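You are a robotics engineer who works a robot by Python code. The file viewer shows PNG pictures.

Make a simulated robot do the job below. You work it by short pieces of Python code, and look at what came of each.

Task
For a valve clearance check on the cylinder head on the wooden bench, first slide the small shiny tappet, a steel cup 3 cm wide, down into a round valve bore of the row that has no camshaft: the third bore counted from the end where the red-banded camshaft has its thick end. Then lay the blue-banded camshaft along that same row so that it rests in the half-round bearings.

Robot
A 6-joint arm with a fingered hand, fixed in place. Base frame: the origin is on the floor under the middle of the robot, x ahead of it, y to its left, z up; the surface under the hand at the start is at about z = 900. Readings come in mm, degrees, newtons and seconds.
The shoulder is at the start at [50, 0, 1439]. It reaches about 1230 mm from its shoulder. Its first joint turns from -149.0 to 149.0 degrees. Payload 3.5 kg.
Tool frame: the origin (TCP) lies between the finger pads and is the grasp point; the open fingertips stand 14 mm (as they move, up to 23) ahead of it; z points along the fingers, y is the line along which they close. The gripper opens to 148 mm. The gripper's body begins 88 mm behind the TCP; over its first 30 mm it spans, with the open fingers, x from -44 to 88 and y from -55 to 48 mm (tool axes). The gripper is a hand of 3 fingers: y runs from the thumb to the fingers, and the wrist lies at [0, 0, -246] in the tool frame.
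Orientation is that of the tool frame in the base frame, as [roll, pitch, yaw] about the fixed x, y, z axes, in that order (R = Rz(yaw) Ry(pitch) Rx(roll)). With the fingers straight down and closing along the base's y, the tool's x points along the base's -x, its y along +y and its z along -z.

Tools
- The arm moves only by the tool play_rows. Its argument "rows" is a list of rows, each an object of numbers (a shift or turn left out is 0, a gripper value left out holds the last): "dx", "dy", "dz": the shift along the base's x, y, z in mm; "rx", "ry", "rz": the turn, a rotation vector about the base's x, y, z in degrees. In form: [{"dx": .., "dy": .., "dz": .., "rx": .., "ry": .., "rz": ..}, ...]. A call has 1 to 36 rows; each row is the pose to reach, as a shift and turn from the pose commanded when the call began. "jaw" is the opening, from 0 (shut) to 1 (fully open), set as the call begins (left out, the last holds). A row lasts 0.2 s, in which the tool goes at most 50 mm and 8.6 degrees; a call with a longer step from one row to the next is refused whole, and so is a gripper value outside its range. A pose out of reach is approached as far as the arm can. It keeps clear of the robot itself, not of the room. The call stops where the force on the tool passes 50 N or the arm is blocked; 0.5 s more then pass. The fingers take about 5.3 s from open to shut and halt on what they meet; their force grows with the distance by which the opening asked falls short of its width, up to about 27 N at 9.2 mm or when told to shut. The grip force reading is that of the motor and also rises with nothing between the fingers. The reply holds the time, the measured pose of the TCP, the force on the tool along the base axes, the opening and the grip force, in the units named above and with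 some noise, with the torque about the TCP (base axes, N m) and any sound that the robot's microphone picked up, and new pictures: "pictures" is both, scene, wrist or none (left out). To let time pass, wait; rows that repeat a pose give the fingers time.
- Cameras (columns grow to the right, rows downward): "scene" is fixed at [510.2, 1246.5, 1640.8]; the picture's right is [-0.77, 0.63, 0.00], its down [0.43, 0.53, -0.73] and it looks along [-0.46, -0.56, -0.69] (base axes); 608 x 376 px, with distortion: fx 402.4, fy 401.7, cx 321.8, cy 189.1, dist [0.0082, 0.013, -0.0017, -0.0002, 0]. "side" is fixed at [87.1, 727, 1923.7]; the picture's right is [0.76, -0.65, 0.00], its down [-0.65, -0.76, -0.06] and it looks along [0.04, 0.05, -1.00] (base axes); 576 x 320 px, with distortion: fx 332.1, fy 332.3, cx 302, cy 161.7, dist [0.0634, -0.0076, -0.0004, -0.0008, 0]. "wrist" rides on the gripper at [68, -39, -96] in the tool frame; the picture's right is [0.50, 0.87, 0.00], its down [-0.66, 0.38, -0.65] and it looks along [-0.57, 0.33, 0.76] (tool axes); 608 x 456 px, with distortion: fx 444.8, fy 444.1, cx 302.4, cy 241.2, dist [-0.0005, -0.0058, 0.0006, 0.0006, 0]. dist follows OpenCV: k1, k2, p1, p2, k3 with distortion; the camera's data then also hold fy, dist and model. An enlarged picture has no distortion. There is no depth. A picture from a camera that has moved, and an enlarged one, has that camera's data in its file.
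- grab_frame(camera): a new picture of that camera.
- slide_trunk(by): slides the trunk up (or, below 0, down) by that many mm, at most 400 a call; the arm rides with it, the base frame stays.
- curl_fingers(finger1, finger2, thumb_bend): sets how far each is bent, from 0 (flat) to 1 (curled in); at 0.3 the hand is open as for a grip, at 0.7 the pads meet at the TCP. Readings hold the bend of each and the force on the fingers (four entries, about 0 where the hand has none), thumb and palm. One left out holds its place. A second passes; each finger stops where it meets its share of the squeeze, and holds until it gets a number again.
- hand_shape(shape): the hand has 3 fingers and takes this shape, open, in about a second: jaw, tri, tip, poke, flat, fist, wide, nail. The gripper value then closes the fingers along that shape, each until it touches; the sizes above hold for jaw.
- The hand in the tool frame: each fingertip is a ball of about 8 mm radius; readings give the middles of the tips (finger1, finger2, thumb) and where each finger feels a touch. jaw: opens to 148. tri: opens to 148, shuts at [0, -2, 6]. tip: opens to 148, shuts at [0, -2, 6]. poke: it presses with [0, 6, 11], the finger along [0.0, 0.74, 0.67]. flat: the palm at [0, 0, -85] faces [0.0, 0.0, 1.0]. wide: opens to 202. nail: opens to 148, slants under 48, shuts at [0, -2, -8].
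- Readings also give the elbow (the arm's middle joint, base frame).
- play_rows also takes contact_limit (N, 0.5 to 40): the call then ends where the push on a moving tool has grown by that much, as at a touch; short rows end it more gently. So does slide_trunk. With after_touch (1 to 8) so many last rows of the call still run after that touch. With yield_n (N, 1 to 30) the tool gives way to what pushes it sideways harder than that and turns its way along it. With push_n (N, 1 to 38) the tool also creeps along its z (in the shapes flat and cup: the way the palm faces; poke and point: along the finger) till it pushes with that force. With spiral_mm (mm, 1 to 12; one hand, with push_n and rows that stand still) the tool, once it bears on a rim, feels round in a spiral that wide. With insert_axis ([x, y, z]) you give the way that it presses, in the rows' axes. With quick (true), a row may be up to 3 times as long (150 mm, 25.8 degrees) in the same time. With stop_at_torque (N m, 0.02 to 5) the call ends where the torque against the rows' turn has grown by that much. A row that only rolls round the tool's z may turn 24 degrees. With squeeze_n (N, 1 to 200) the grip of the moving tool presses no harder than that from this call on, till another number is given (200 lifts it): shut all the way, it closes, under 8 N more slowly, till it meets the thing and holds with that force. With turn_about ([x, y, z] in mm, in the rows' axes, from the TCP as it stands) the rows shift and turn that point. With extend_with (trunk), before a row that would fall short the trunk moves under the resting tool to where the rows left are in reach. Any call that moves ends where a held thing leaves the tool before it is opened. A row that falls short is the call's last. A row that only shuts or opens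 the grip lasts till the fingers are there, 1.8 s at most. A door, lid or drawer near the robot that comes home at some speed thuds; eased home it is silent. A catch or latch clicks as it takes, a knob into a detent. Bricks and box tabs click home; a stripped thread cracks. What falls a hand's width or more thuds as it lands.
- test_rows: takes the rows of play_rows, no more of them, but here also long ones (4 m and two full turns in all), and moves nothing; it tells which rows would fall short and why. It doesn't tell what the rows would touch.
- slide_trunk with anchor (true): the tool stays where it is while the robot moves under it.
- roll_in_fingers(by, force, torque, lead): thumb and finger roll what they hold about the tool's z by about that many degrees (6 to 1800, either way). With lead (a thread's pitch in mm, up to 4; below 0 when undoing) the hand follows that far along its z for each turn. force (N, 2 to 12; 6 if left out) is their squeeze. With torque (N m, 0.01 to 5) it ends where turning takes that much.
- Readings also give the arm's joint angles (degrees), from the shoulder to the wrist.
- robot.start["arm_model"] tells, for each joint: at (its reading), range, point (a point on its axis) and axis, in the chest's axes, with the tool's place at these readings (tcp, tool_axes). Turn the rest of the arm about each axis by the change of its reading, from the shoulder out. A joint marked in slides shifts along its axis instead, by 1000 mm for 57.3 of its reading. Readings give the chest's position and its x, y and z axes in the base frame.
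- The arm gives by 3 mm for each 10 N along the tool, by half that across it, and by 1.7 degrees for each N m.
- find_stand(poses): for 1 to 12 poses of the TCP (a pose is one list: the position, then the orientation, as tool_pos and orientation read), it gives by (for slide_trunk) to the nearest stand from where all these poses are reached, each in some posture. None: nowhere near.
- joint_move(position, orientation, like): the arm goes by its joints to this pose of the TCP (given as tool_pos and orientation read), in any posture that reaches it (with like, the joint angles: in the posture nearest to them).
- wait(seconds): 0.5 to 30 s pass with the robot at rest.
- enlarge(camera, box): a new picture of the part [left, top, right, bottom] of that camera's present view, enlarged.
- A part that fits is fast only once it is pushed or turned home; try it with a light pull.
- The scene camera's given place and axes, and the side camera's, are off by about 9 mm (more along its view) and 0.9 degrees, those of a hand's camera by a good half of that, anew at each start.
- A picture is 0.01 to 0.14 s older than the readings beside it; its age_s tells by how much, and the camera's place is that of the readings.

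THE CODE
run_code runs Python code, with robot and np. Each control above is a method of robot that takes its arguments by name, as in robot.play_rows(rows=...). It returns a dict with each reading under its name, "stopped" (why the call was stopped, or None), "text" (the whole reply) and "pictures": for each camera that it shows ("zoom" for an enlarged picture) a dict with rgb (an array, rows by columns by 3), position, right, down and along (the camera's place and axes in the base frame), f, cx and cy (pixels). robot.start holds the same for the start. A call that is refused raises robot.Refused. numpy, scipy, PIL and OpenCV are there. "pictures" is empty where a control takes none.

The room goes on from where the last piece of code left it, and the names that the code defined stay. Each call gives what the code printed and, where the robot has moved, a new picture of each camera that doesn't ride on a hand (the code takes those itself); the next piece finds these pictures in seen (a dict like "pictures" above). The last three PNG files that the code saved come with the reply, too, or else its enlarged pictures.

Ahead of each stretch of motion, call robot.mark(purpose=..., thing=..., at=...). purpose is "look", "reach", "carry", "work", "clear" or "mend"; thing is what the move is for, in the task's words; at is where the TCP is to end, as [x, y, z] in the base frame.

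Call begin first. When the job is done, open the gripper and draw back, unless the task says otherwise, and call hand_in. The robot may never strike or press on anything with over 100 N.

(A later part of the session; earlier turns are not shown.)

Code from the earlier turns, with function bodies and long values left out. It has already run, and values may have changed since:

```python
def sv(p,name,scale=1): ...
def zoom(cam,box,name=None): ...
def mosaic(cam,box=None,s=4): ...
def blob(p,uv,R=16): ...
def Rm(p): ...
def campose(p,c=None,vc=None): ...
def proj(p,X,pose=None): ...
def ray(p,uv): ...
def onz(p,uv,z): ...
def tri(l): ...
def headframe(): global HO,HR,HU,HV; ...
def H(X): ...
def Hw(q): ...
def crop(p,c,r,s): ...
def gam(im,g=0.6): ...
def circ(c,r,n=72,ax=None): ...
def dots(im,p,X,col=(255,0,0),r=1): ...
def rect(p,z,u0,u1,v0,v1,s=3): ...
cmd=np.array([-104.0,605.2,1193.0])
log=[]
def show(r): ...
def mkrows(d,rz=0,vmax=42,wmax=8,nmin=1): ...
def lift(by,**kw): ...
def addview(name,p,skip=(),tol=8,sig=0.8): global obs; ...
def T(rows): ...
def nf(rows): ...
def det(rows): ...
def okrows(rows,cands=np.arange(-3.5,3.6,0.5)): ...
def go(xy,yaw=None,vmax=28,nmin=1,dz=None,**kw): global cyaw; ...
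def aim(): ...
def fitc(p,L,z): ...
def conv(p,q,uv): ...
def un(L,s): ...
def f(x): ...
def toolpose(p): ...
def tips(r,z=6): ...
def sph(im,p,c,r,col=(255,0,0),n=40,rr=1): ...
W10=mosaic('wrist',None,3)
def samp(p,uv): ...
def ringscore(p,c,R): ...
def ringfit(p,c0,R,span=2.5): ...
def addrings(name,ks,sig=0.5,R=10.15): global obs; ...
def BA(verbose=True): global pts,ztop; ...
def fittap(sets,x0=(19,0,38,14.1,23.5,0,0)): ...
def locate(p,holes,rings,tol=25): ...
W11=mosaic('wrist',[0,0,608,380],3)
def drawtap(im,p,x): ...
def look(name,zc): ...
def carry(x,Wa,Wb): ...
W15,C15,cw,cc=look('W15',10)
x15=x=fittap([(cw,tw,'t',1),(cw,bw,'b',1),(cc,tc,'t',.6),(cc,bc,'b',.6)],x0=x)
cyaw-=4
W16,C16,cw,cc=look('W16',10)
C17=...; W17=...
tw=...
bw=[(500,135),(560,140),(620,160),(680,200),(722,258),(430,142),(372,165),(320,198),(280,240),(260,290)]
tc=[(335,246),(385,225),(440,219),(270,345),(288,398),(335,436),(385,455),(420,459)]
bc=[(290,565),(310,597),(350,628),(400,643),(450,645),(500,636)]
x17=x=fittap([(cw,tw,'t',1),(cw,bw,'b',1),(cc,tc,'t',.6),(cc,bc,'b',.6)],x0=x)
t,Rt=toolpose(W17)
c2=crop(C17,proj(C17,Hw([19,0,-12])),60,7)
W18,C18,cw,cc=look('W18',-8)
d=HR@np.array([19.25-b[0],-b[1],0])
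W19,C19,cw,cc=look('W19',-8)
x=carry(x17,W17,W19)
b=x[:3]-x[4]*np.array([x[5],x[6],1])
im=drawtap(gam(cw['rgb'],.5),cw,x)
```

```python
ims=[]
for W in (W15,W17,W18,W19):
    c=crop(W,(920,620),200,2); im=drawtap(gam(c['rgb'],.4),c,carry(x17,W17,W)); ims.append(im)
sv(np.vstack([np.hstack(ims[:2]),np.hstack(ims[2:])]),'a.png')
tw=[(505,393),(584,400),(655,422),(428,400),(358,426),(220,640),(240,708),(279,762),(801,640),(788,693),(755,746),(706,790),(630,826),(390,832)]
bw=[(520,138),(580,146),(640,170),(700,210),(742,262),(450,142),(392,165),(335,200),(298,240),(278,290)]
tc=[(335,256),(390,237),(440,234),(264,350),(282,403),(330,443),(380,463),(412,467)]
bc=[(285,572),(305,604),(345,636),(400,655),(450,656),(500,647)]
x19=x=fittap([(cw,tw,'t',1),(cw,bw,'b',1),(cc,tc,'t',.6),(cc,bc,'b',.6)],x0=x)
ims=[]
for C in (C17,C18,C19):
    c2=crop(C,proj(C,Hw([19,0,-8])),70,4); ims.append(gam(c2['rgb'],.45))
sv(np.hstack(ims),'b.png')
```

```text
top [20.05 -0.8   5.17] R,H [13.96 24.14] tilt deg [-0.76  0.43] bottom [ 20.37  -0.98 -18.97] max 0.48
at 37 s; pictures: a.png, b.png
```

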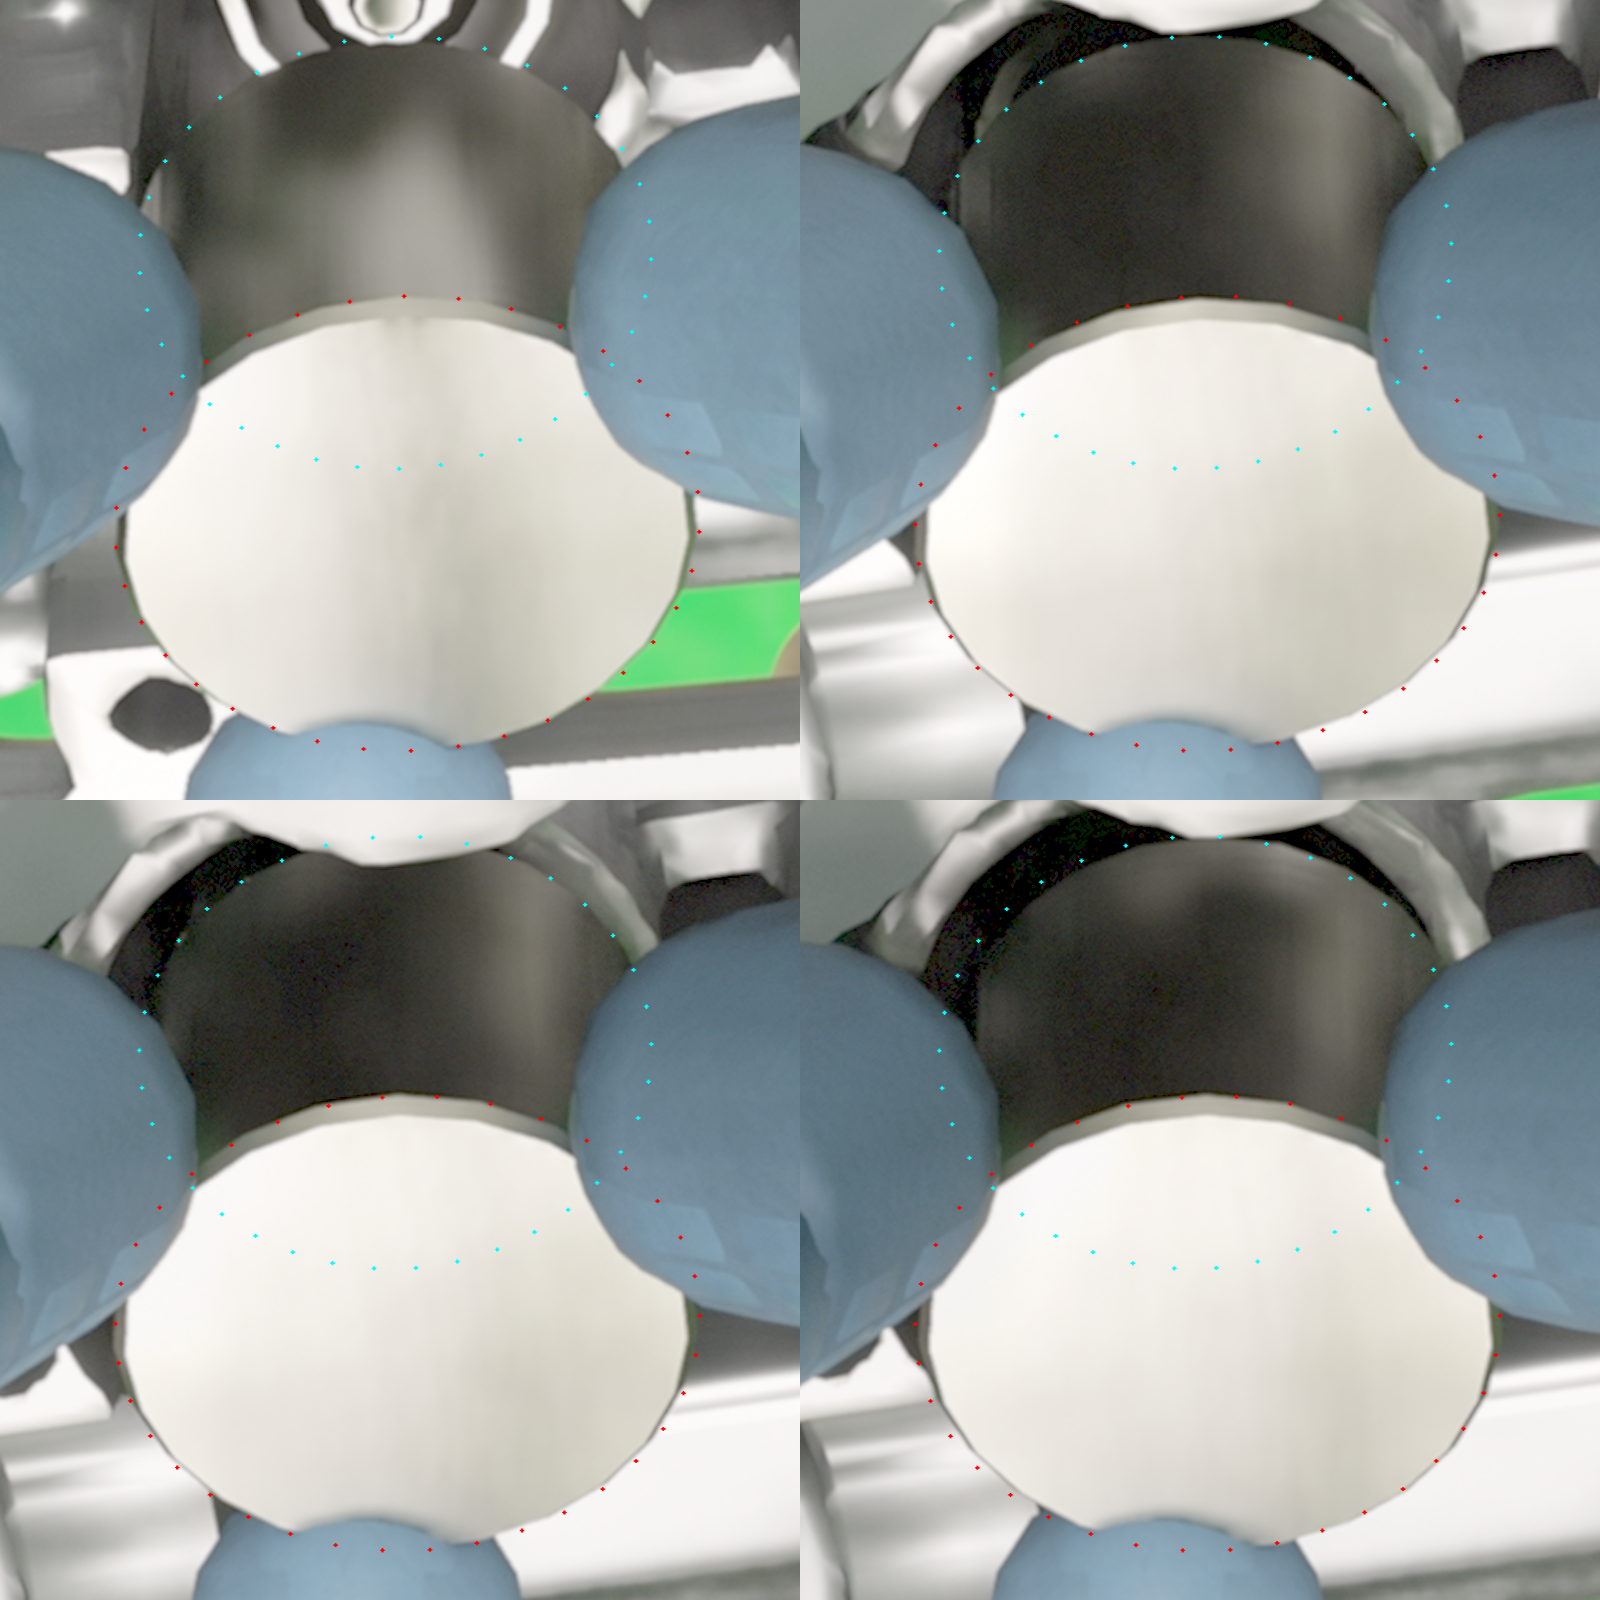

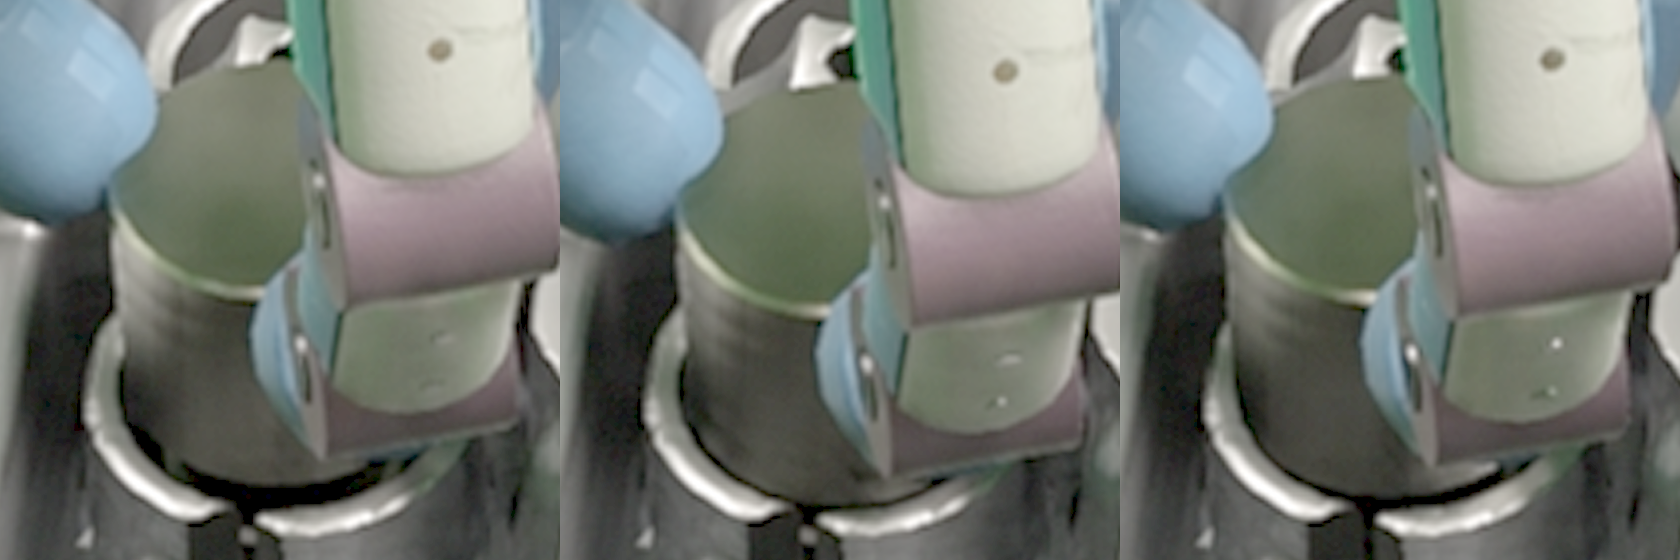

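```python
r=show(robot.play_rows(rows=[dict(dx=-1.15,dy=0.0)])); cmd[0]-=1.15
W20,C20,cw,cc=look('W20',-8); x=carry(x19,W19,W20); b=x[:3]-x[4]*np.array([x[5],x[6],1]); print(x,b)
im=drawtap(gam(cw['rgb'],.45),cw,x); dots(im,cw,circ(Hw([19,0,-20.6]),14.9,60),(255,255,0),1); sv(im,'a.png'); sv(drawtap(gam(cc['rgb'],.45),cc,x),'b.png')
```

```text
{'stopped': None, 'time': 37.4, 'tool_pos': [163.7, 777.8, 1045.5], 'orientation': [179.6, -0.7, 94.4], 'force': [-0.2, -0.1, 0.2], 'ft_torque': [0.02, -0.01, -0.01], 'grip_width': 21.9, 'grasp_force': 3.3, 'finger forces': [3.9, 4.1, 0.0, 0.0, 1.5, 0.0], 'fingertips': [[18.6, 10.8, 6.3], [-19.0, 10.1, 5.9], [-0.1, -17.9, 6.1]], 'joint angles': [-81.7, 0.0, 9.9, 9.8, -0.2, -89.3, 77.3], 'chest position': [0.7, 0.4, 1291.0]}
['touch: [[12.7, 9.2, 6.1], [-13.8, 8.5, 6.1], [-1.6, -10.4, 6.1]]', "joints allow a turn about the tool's z of: [90.0, -250.0]"]
{'m2': 0.9, 'E1i': 0.9, 'e1': 0.5, 'e2': 0.3, 'ring2': 0.4} [-0.35  1.38  0.33 -0.01 -0.02 -0.06]
tool [17.08  2.39  7.6 ]
[19.01  0.06  5.12 13.96 24.14 -0.01  0.01] [ 19.32  -0.15 -19.02]
at 37 s; pictures: scene, side, a.png, b.png
```

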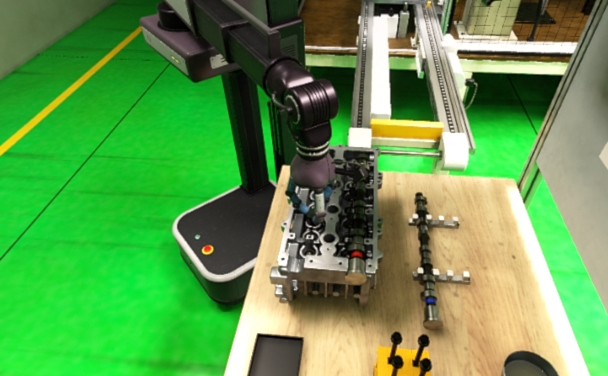

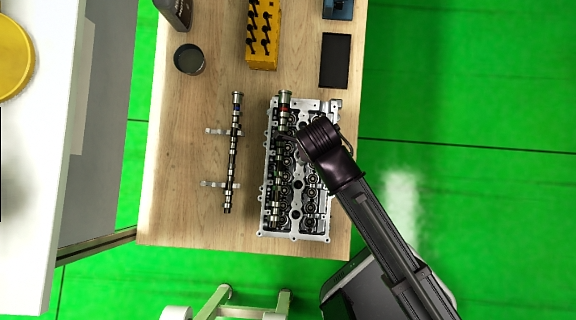

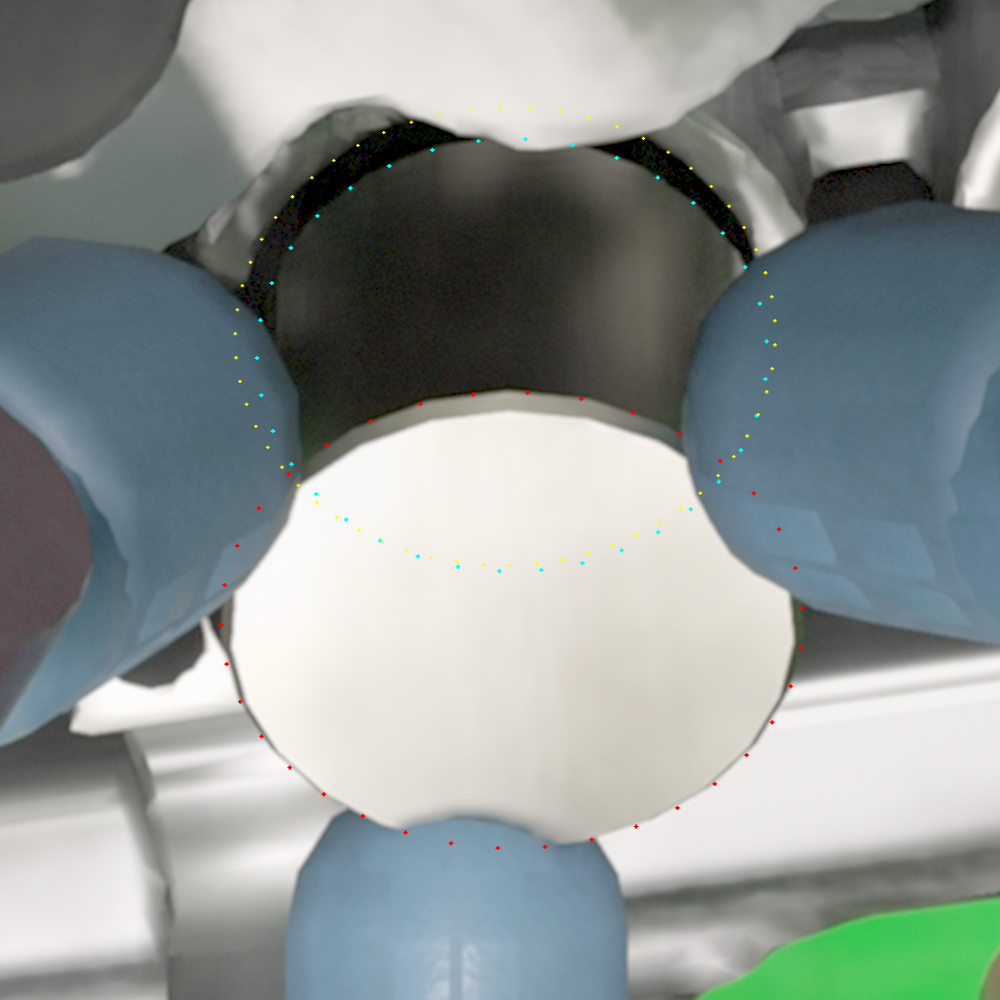

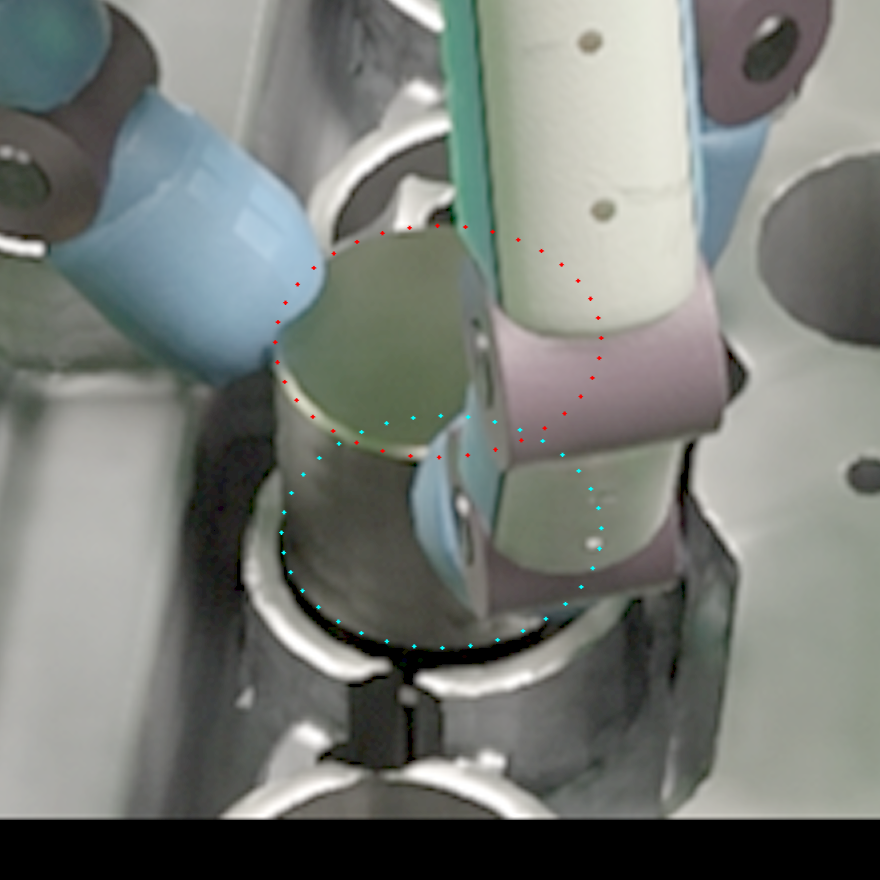

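```python
r=show(robot.play_rows(rows=[dict(dx=-0.2,dy=-0.2)],squeeze_n=1.2)); cmd[:2]-=0.2
W21,C21,cw,cc=look('W21',-8); x=carry(x19,W19,W21); b=x[:3]-x[4]*np.array([x[5],x[6],1]); print(x,b)
im=drawtap(gam(cw['rgb'],.45),cw,x); dots(im,cw,circ(Hw([19,0,-20.6]),14.9,60),(255,255,0),1); sv(im,'a.png'); sv(drawtap(gam(cc['rgb'],.45),cc,x),'b.png')
```

```text
{'stopped': None, 'time': 38.2, 'tool_pos': [163.6, 777.8, 1045.5], 'orientation': [179.6, -0.7, 94.4], 'force': [-0.4, -0.3, 0.0], 'ft_torque': [0.02, 0.01, 0.0], 'grip_width': 22.2, 'grasp_force': 2.0, 'finger forces': [1.9, 2.0, 0.0, 0.0, 0.7, 0.0], 'fingertips': [[18.6, 10.8, 6.3], [-19.0, 10.1, 5.9], [0.3, -17.9, 6.4]], 'joint angles': [-81.7, 0.0, 9.9, 9.8, -0.2, -89.3, 77.3], 'chest position': [0.7, 0.4, 1291.0]}
['touch: [[11.9, 9.6, 6.0], [-13.5, 9.2, 6.1], [-0.8, -10.6, 6.3]]', "joints allow a turn about the tool's z of: [90.0, -250.0]"]
{'m2': 1.1, 'E1i': 0.8, 'e1': 0.5, 'e2': 0.3, 'ring2': 0.5} [-0.58  1.22  0.15  0.01 -0.02 -0.06]
tool [16.82  2.77  7.61]
[18.76  0.44  5.13 13.96 24.14 -0.01  0.01] [ 19.06   0.24 -19.01]
at 38 s; pictures: scene, side, a.png, b.png
```

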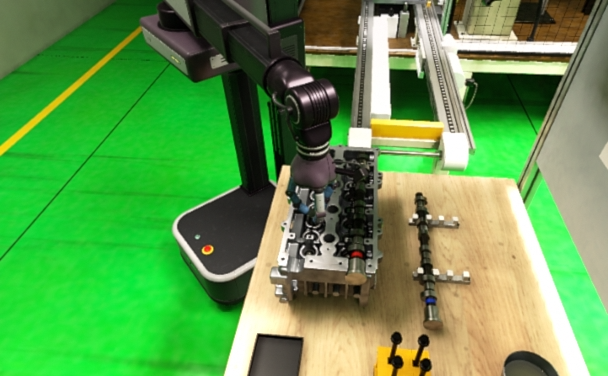

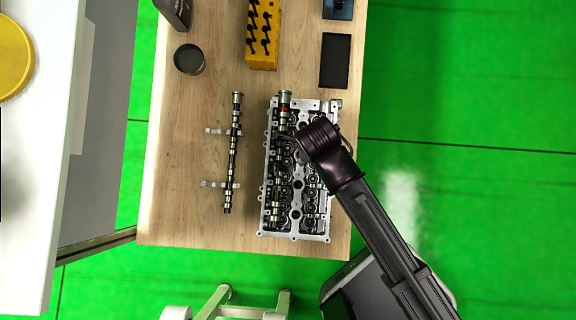

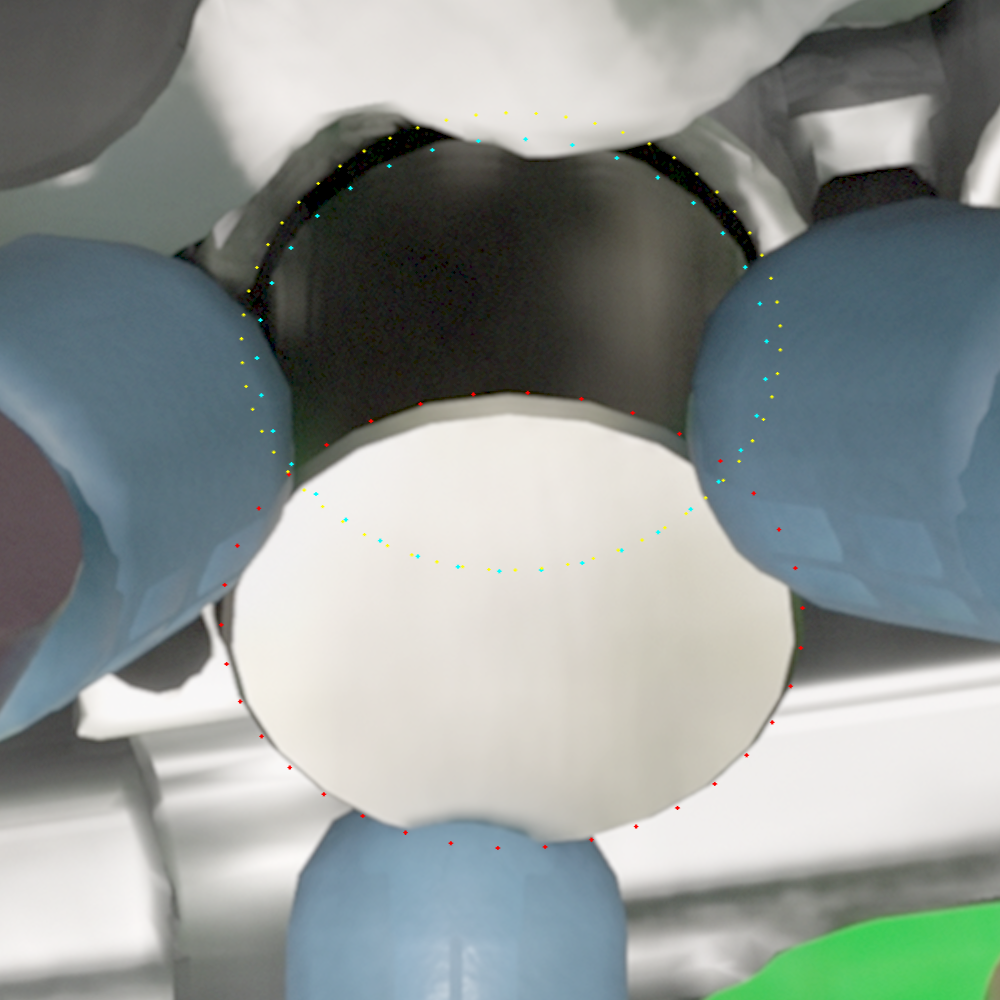

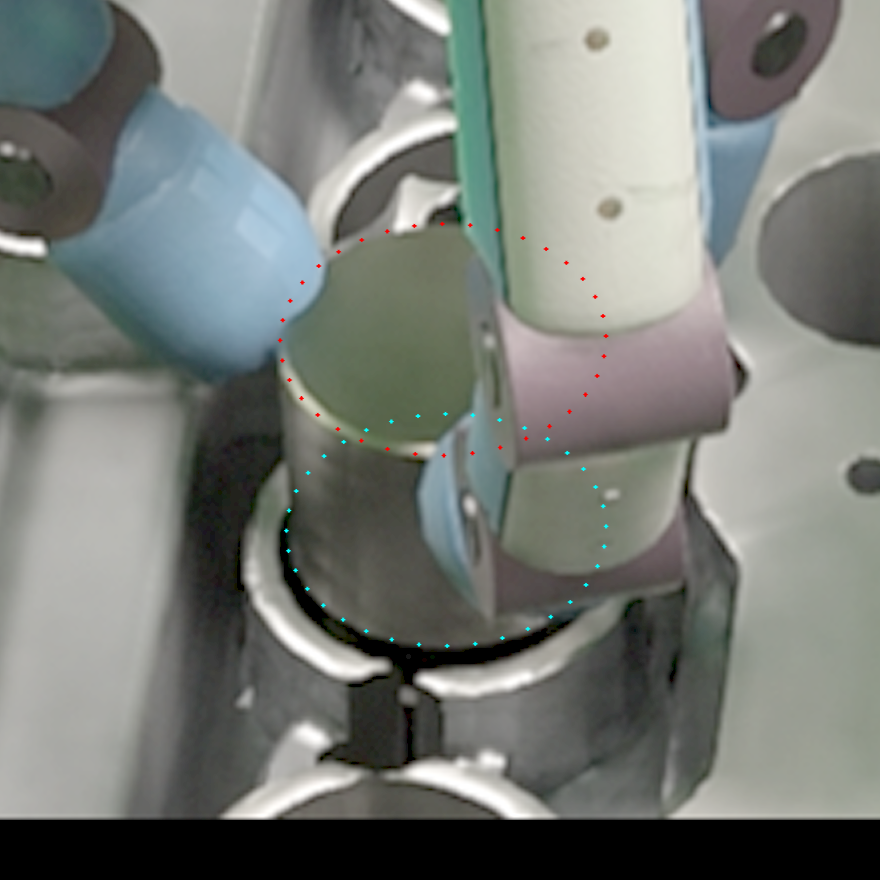

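```python
r=show(robot.play_rows(rows=[{}],jaw=28.5/148))
W22,C22,cw,cc=look('W22',-12)
im=gam(cw['rgb'],.55); dots(im,cw,circ(Hw([19,0,-20.6]),14.9,60),(255,255,0),1); sv(im,'a.png'); sv(gam(cc['rgb'],.55),'b.png')
```

```text
{'stopped': None, 'time': 39.1, 'tool_pos': [164.0, 777.6, 1045.6], 'orientation': [179.6, -0.7, 94.4], 'force': [1.1, -0.2, -0.3], 'ft_torque': [0.03, -0.02, 0.01], 'grip_width': 29.6, 'grasp_force': 0.1, 'finger forces': [0.0, 0.1, 0.0, 0.1, 1.1, 0.1], 'fingertips': [[19.8, 12.8, 5.8], [-19.9, 12.2, 6.2], [0.6, -20.4, 6.2]], 'joint angles': [-81.7, 0.0, 9.9, 9.8, -0.2, -89.3, 77.3], 'chest position': [0.8, 0.2, 1291.1]}
['mean force: [0.37, 0.01, -0.06]', 'touch: [-, -, [4.7, -26.7, 11.2]]', "joints allow a turn about the tool's z of: [90.0, -250.0]"]
{'m2': 0.4, 'E1i': 7.5, 'e1': 1.0, 'e2': 1.0, 'ring2': 1.1} [-0.9   0.96  0.19  0.02 -0.   -0.03]
tool [16.8   2.49  7.51]
at 39 s; pictures: scene, side, a.png, b.png
```

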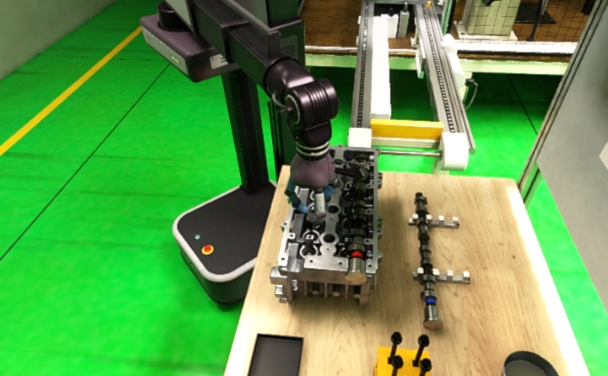

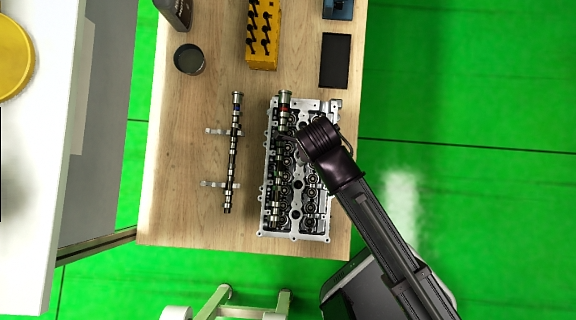

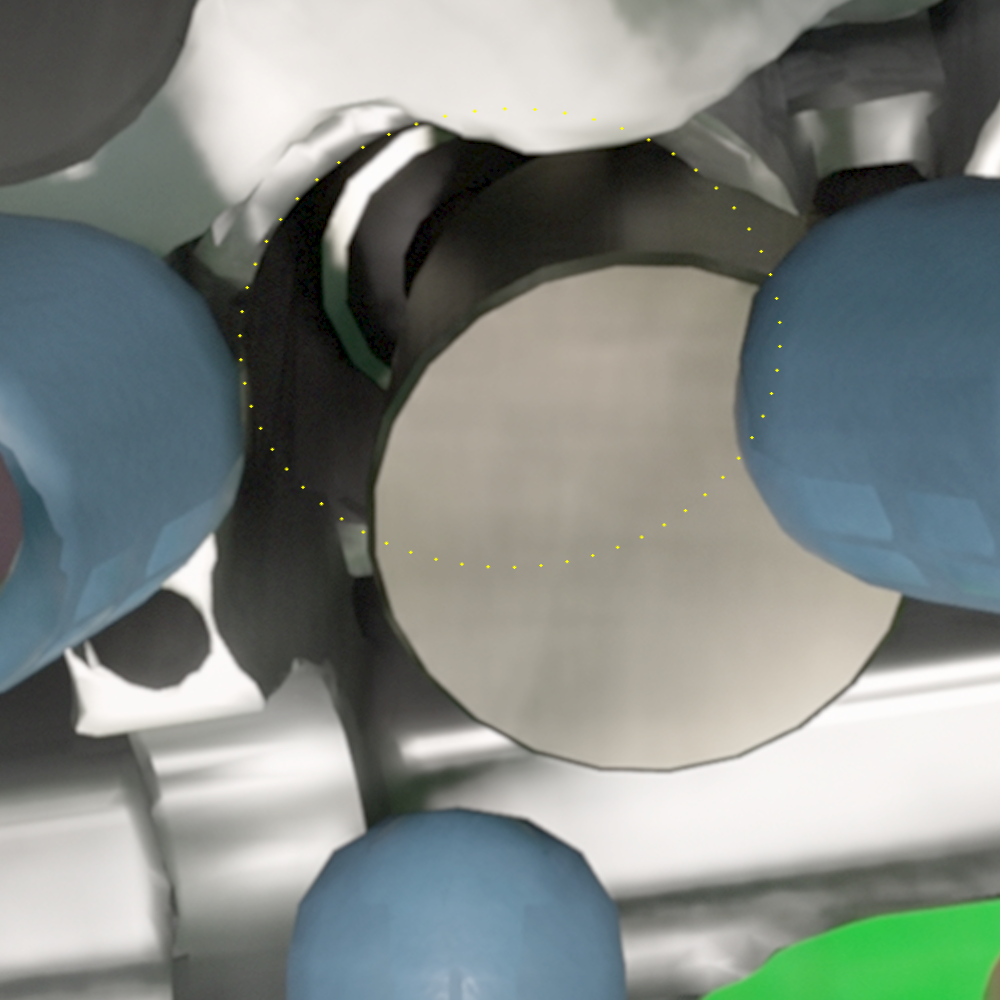

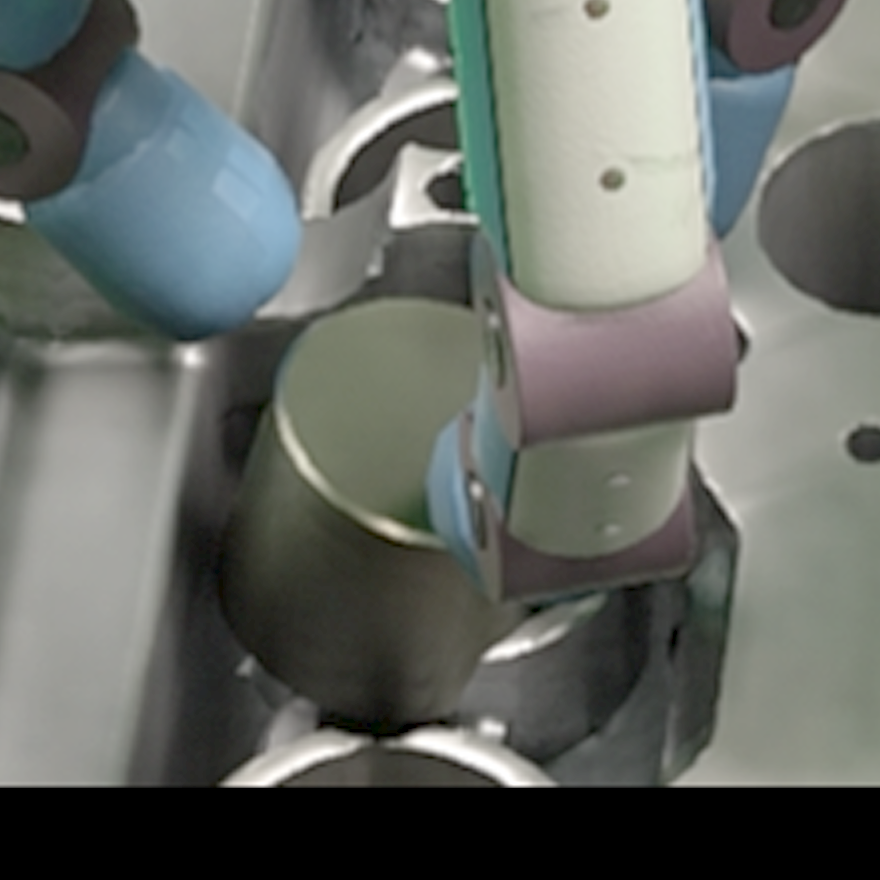

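```python
print(r['text'])
tw=[(618,252),(690,253),(755,273),(545,267),(478,302),(420,355),(382,420),(369,490),(372,560),(392,627),(430,685),(478,726),(535,755),(602,770),(670,772),(740,758),(805,728),(860,680),(895,625)]
bw=[(530,157),(480,185),(435,235),(408,290),(740,185),(800,217)]
tc=[(272,410),(285,360),(330,312),(400,297),(460,303),(290,465),(335,513),(390,540),(435,549)]
bc=[(221,580),(232,630),(270,680),(320,712),(380,728)]
x22=x=fittap([(cw,tw,'t',1),(cw,bw,'b',.3),(cc,tc,'t',.6),(cc,bc,'b',.6)],x0=(25,0,0,14,24,0,0.2))
sv(drawtap(gam(cw['rgb'],.45),cw,x),'a.png'); sv(drawtap(gam(cc['rgb'],.45),cc,x),'b.png')
n=np.array([x[5],x[6],1]);n/=np.linalg.norm(n)
B=circ(x[:3]-n*24,14,24,n); print(np.c_[B,np.hypot(B[:,0]-19,B[:,1])].round(1))
t,Rt=toolpose(W22); print([H(t+Rt@q) for q in np.array(log[-1]['fingertips'])],H(t+Rt@np.array([4.7,-26.7,11.2])))
```

```text
time: 39.1
tool_pos: [164.0, 777.6, 1045.6]
orientation: [179.6, -0.7, 94.4]
force: [1.1, -0.2, -0.3]
mean force: [0.37, 0.01, -0.06]
ft_torque: [0.03, -0.02, 0.01]
grip_width: 29.6
grasp_force: 0.1
shape: jaw
bend: [0.62, 0.62, 0.62]
finger forces: [0.0, 0.1, 0.0, 0.1, 1.1, 0.1]
fingertips: [[19.8, 12.8, 5.8], [-19.9, 12.2, 6.2], [0.6, -20.4, 6.2]]
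touch: [-, -, [4.7, -26.7, 11.2]]
joint angles: [-81.7, 0.0, 9.9, 9.8, -0.2, -89.3, 77.3]
elbow: [148.2, 676.9, 1292.6]
joints allow a turn about the tool's z of: [90.0, -250.0]
trunk travel left (down, up): [-806.0, 164.0]
chest position: [0.8, 0.2, 1291.1]
chest axes: [[1.0, -0.0001, 0.0], [0.0001, 1.0, -0.0001], [0.0, 0.0001, 1.0]]
top [25.69  0.34 -2.24] R,H [14.01 24.74] tilt deg [ 1.66 14.95] bottom [ 24.97  -6.11 -26.99] max 0.49
[[ 38.   -0.7 -27.1  19. ]
 [ 36.1   2.4 -27.9  17.3]
 [ 33.6   4.9 -28.5  15.4]
 [ 30.4   6.7 -28.9  13.3]
 [ 26.9   7.7 -29.   11. ]
 [ 23.2   7.7 -28.9   8.8]
 [ 19.7   6.9 -28.6   6.9]
 [ 16.5   5.1 -28.    5.7]
 [ 13.9   2.6 -27.3   5.7]
 [ 12.1  -0.4 -26.5   6.9]
 [ 11.1  -3.8 -25.5   8.7]
 [ 11.1  -7.3 -24.6  10.8]
 [ 12.1 -10.8 -23.8  12.8]
 [ 13.9 -13.8 -23.   14.8]
 [ 16.5 -16.4 -22.4  16.6]
 [ 19.6 -18.2 -22.   18.2]
 [ 23.1 -19.1 -21.9  19.6]
 [ 26.8 -19.2 -22.   20.7]
 [ 30.3 -18.3 -22.3  21.5]
 [ 33.5 -16.5 -22.9  22. ]
 [ 36.1 -14.1 -23.6  22.1]
 [ 37.9 -11.  -24.4  21.9]
 [ 38.9  -7.6 -25.4  21.3]
 [ 38.9  -4.1 -26.3  20.3]]
[array([39.48,  9.18,  1.99]), array([ 13.15, -20.52,   1.17]), array([ 1.8 , 16.28,  1.2 ])] [-0.24 23.51 -3.8 ]
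at 39 s; pictures: a.png, b.png
```

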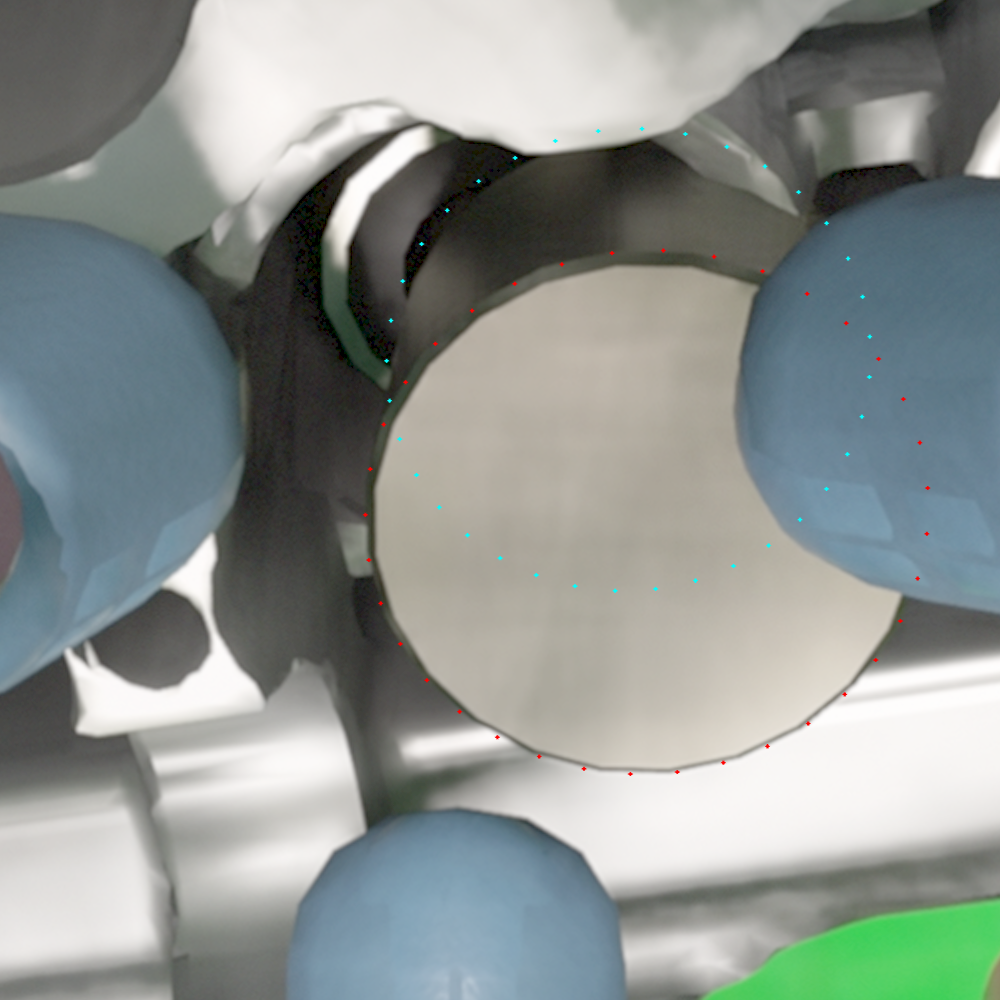

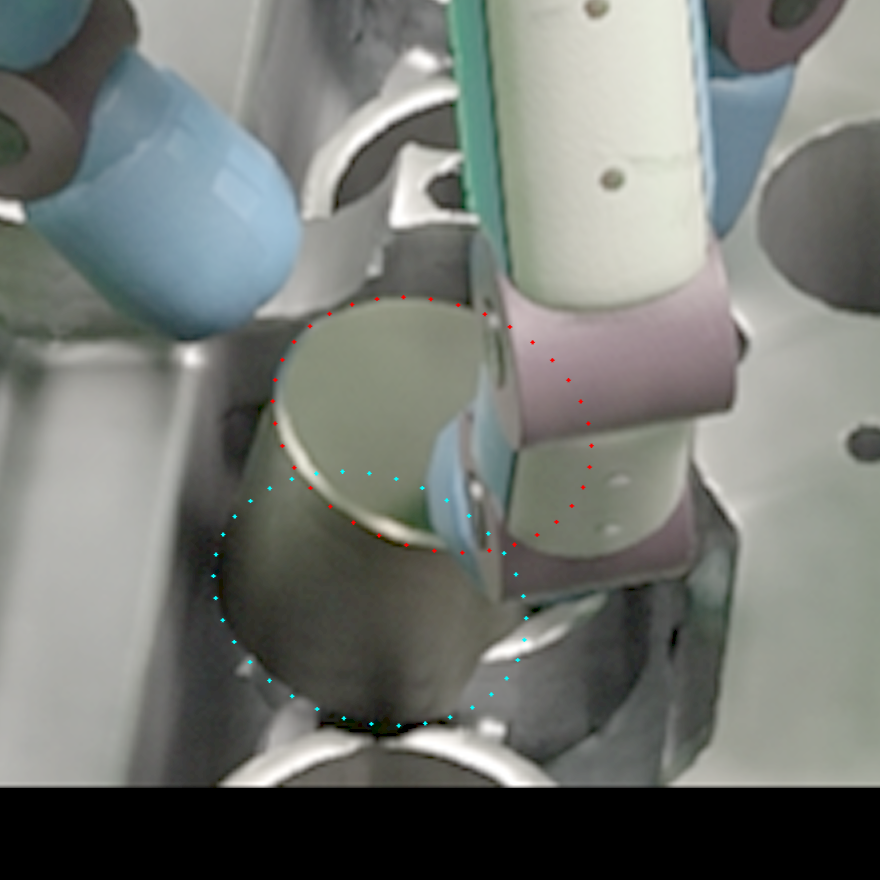

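```python
t,Rt=toolpose(W22)
X,e=tri([(cw,(457,950)),(cc,(210,248))]); print('finger2 tip',H(X),e,'tool',(X-t)@Rt)
# hinge caps on the fingers' side planes
def onplane(p,uv,ang,off):
    t,Rt=toolpose(p); o,d=ray(p,uv); o=(o-t)@Rt; d=d@Rt
    a=np.radians(ang); er=np.array([np.cos(a),np.sin(a),0]); en=np.array([-np.sin(a),np.cos(a),0])
    s=(off*np.sign(o@en)-o@en)/(d@en); X=o+s*d; return X@er,X[2]
print('thumb caps',onplane(W17,(613,607),270,9.5),onplane(W17,(156,731),270,11.5))
print('f1 caps',onplane(W17,(1268,525),30,9.5),onplane(W17,(1619,738),30,11.5))
print('ledge',H(tri([(W10,(1460,520)),(W11,(1490,608))])[0]))
im=gam(cw['rgb'],.6); im2=gam(cc['rgb'],.6)
for q in np.array(log[-1]['fingertips']): 
    sph(im,cw,t+Rt@(q+[0,0,-2]),8,rr=1.5); sph(im2,cc,t+Rt@(q+[0,0,-2]),8,rr=1.5)
sv(im,'a.png'); sv(im2,'b.png')
Cn=mosaic('scene',[270,190,371,253],6); cn=crop(Cn,proj(Cn,Hw([25,0,-12])),130,4); sv(drawtap(gam(cn['rgb'],.5),cn,x22),'c.png')
```

```text
finger2 tip [ 12.33 -20.82   3.59] [0.48, 0.48] tool [-20.63  11.78   3.78]
thumb caps (np.float64(29.268154884217754), np.float64(-18.258046743931075)) (np.float64(49.72932524594463), np.float64(-45.684268044237726))
f1 caps (np.float64(36.652935619045984), np.float64(-12.63555909895885)) (np.float64(49.273880053435406), np.float64(-45.231382047052605))
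ledge [ 92.56 -29.9  -24.59]
at 39 s; pictures: a.png, b.png, c.png
```

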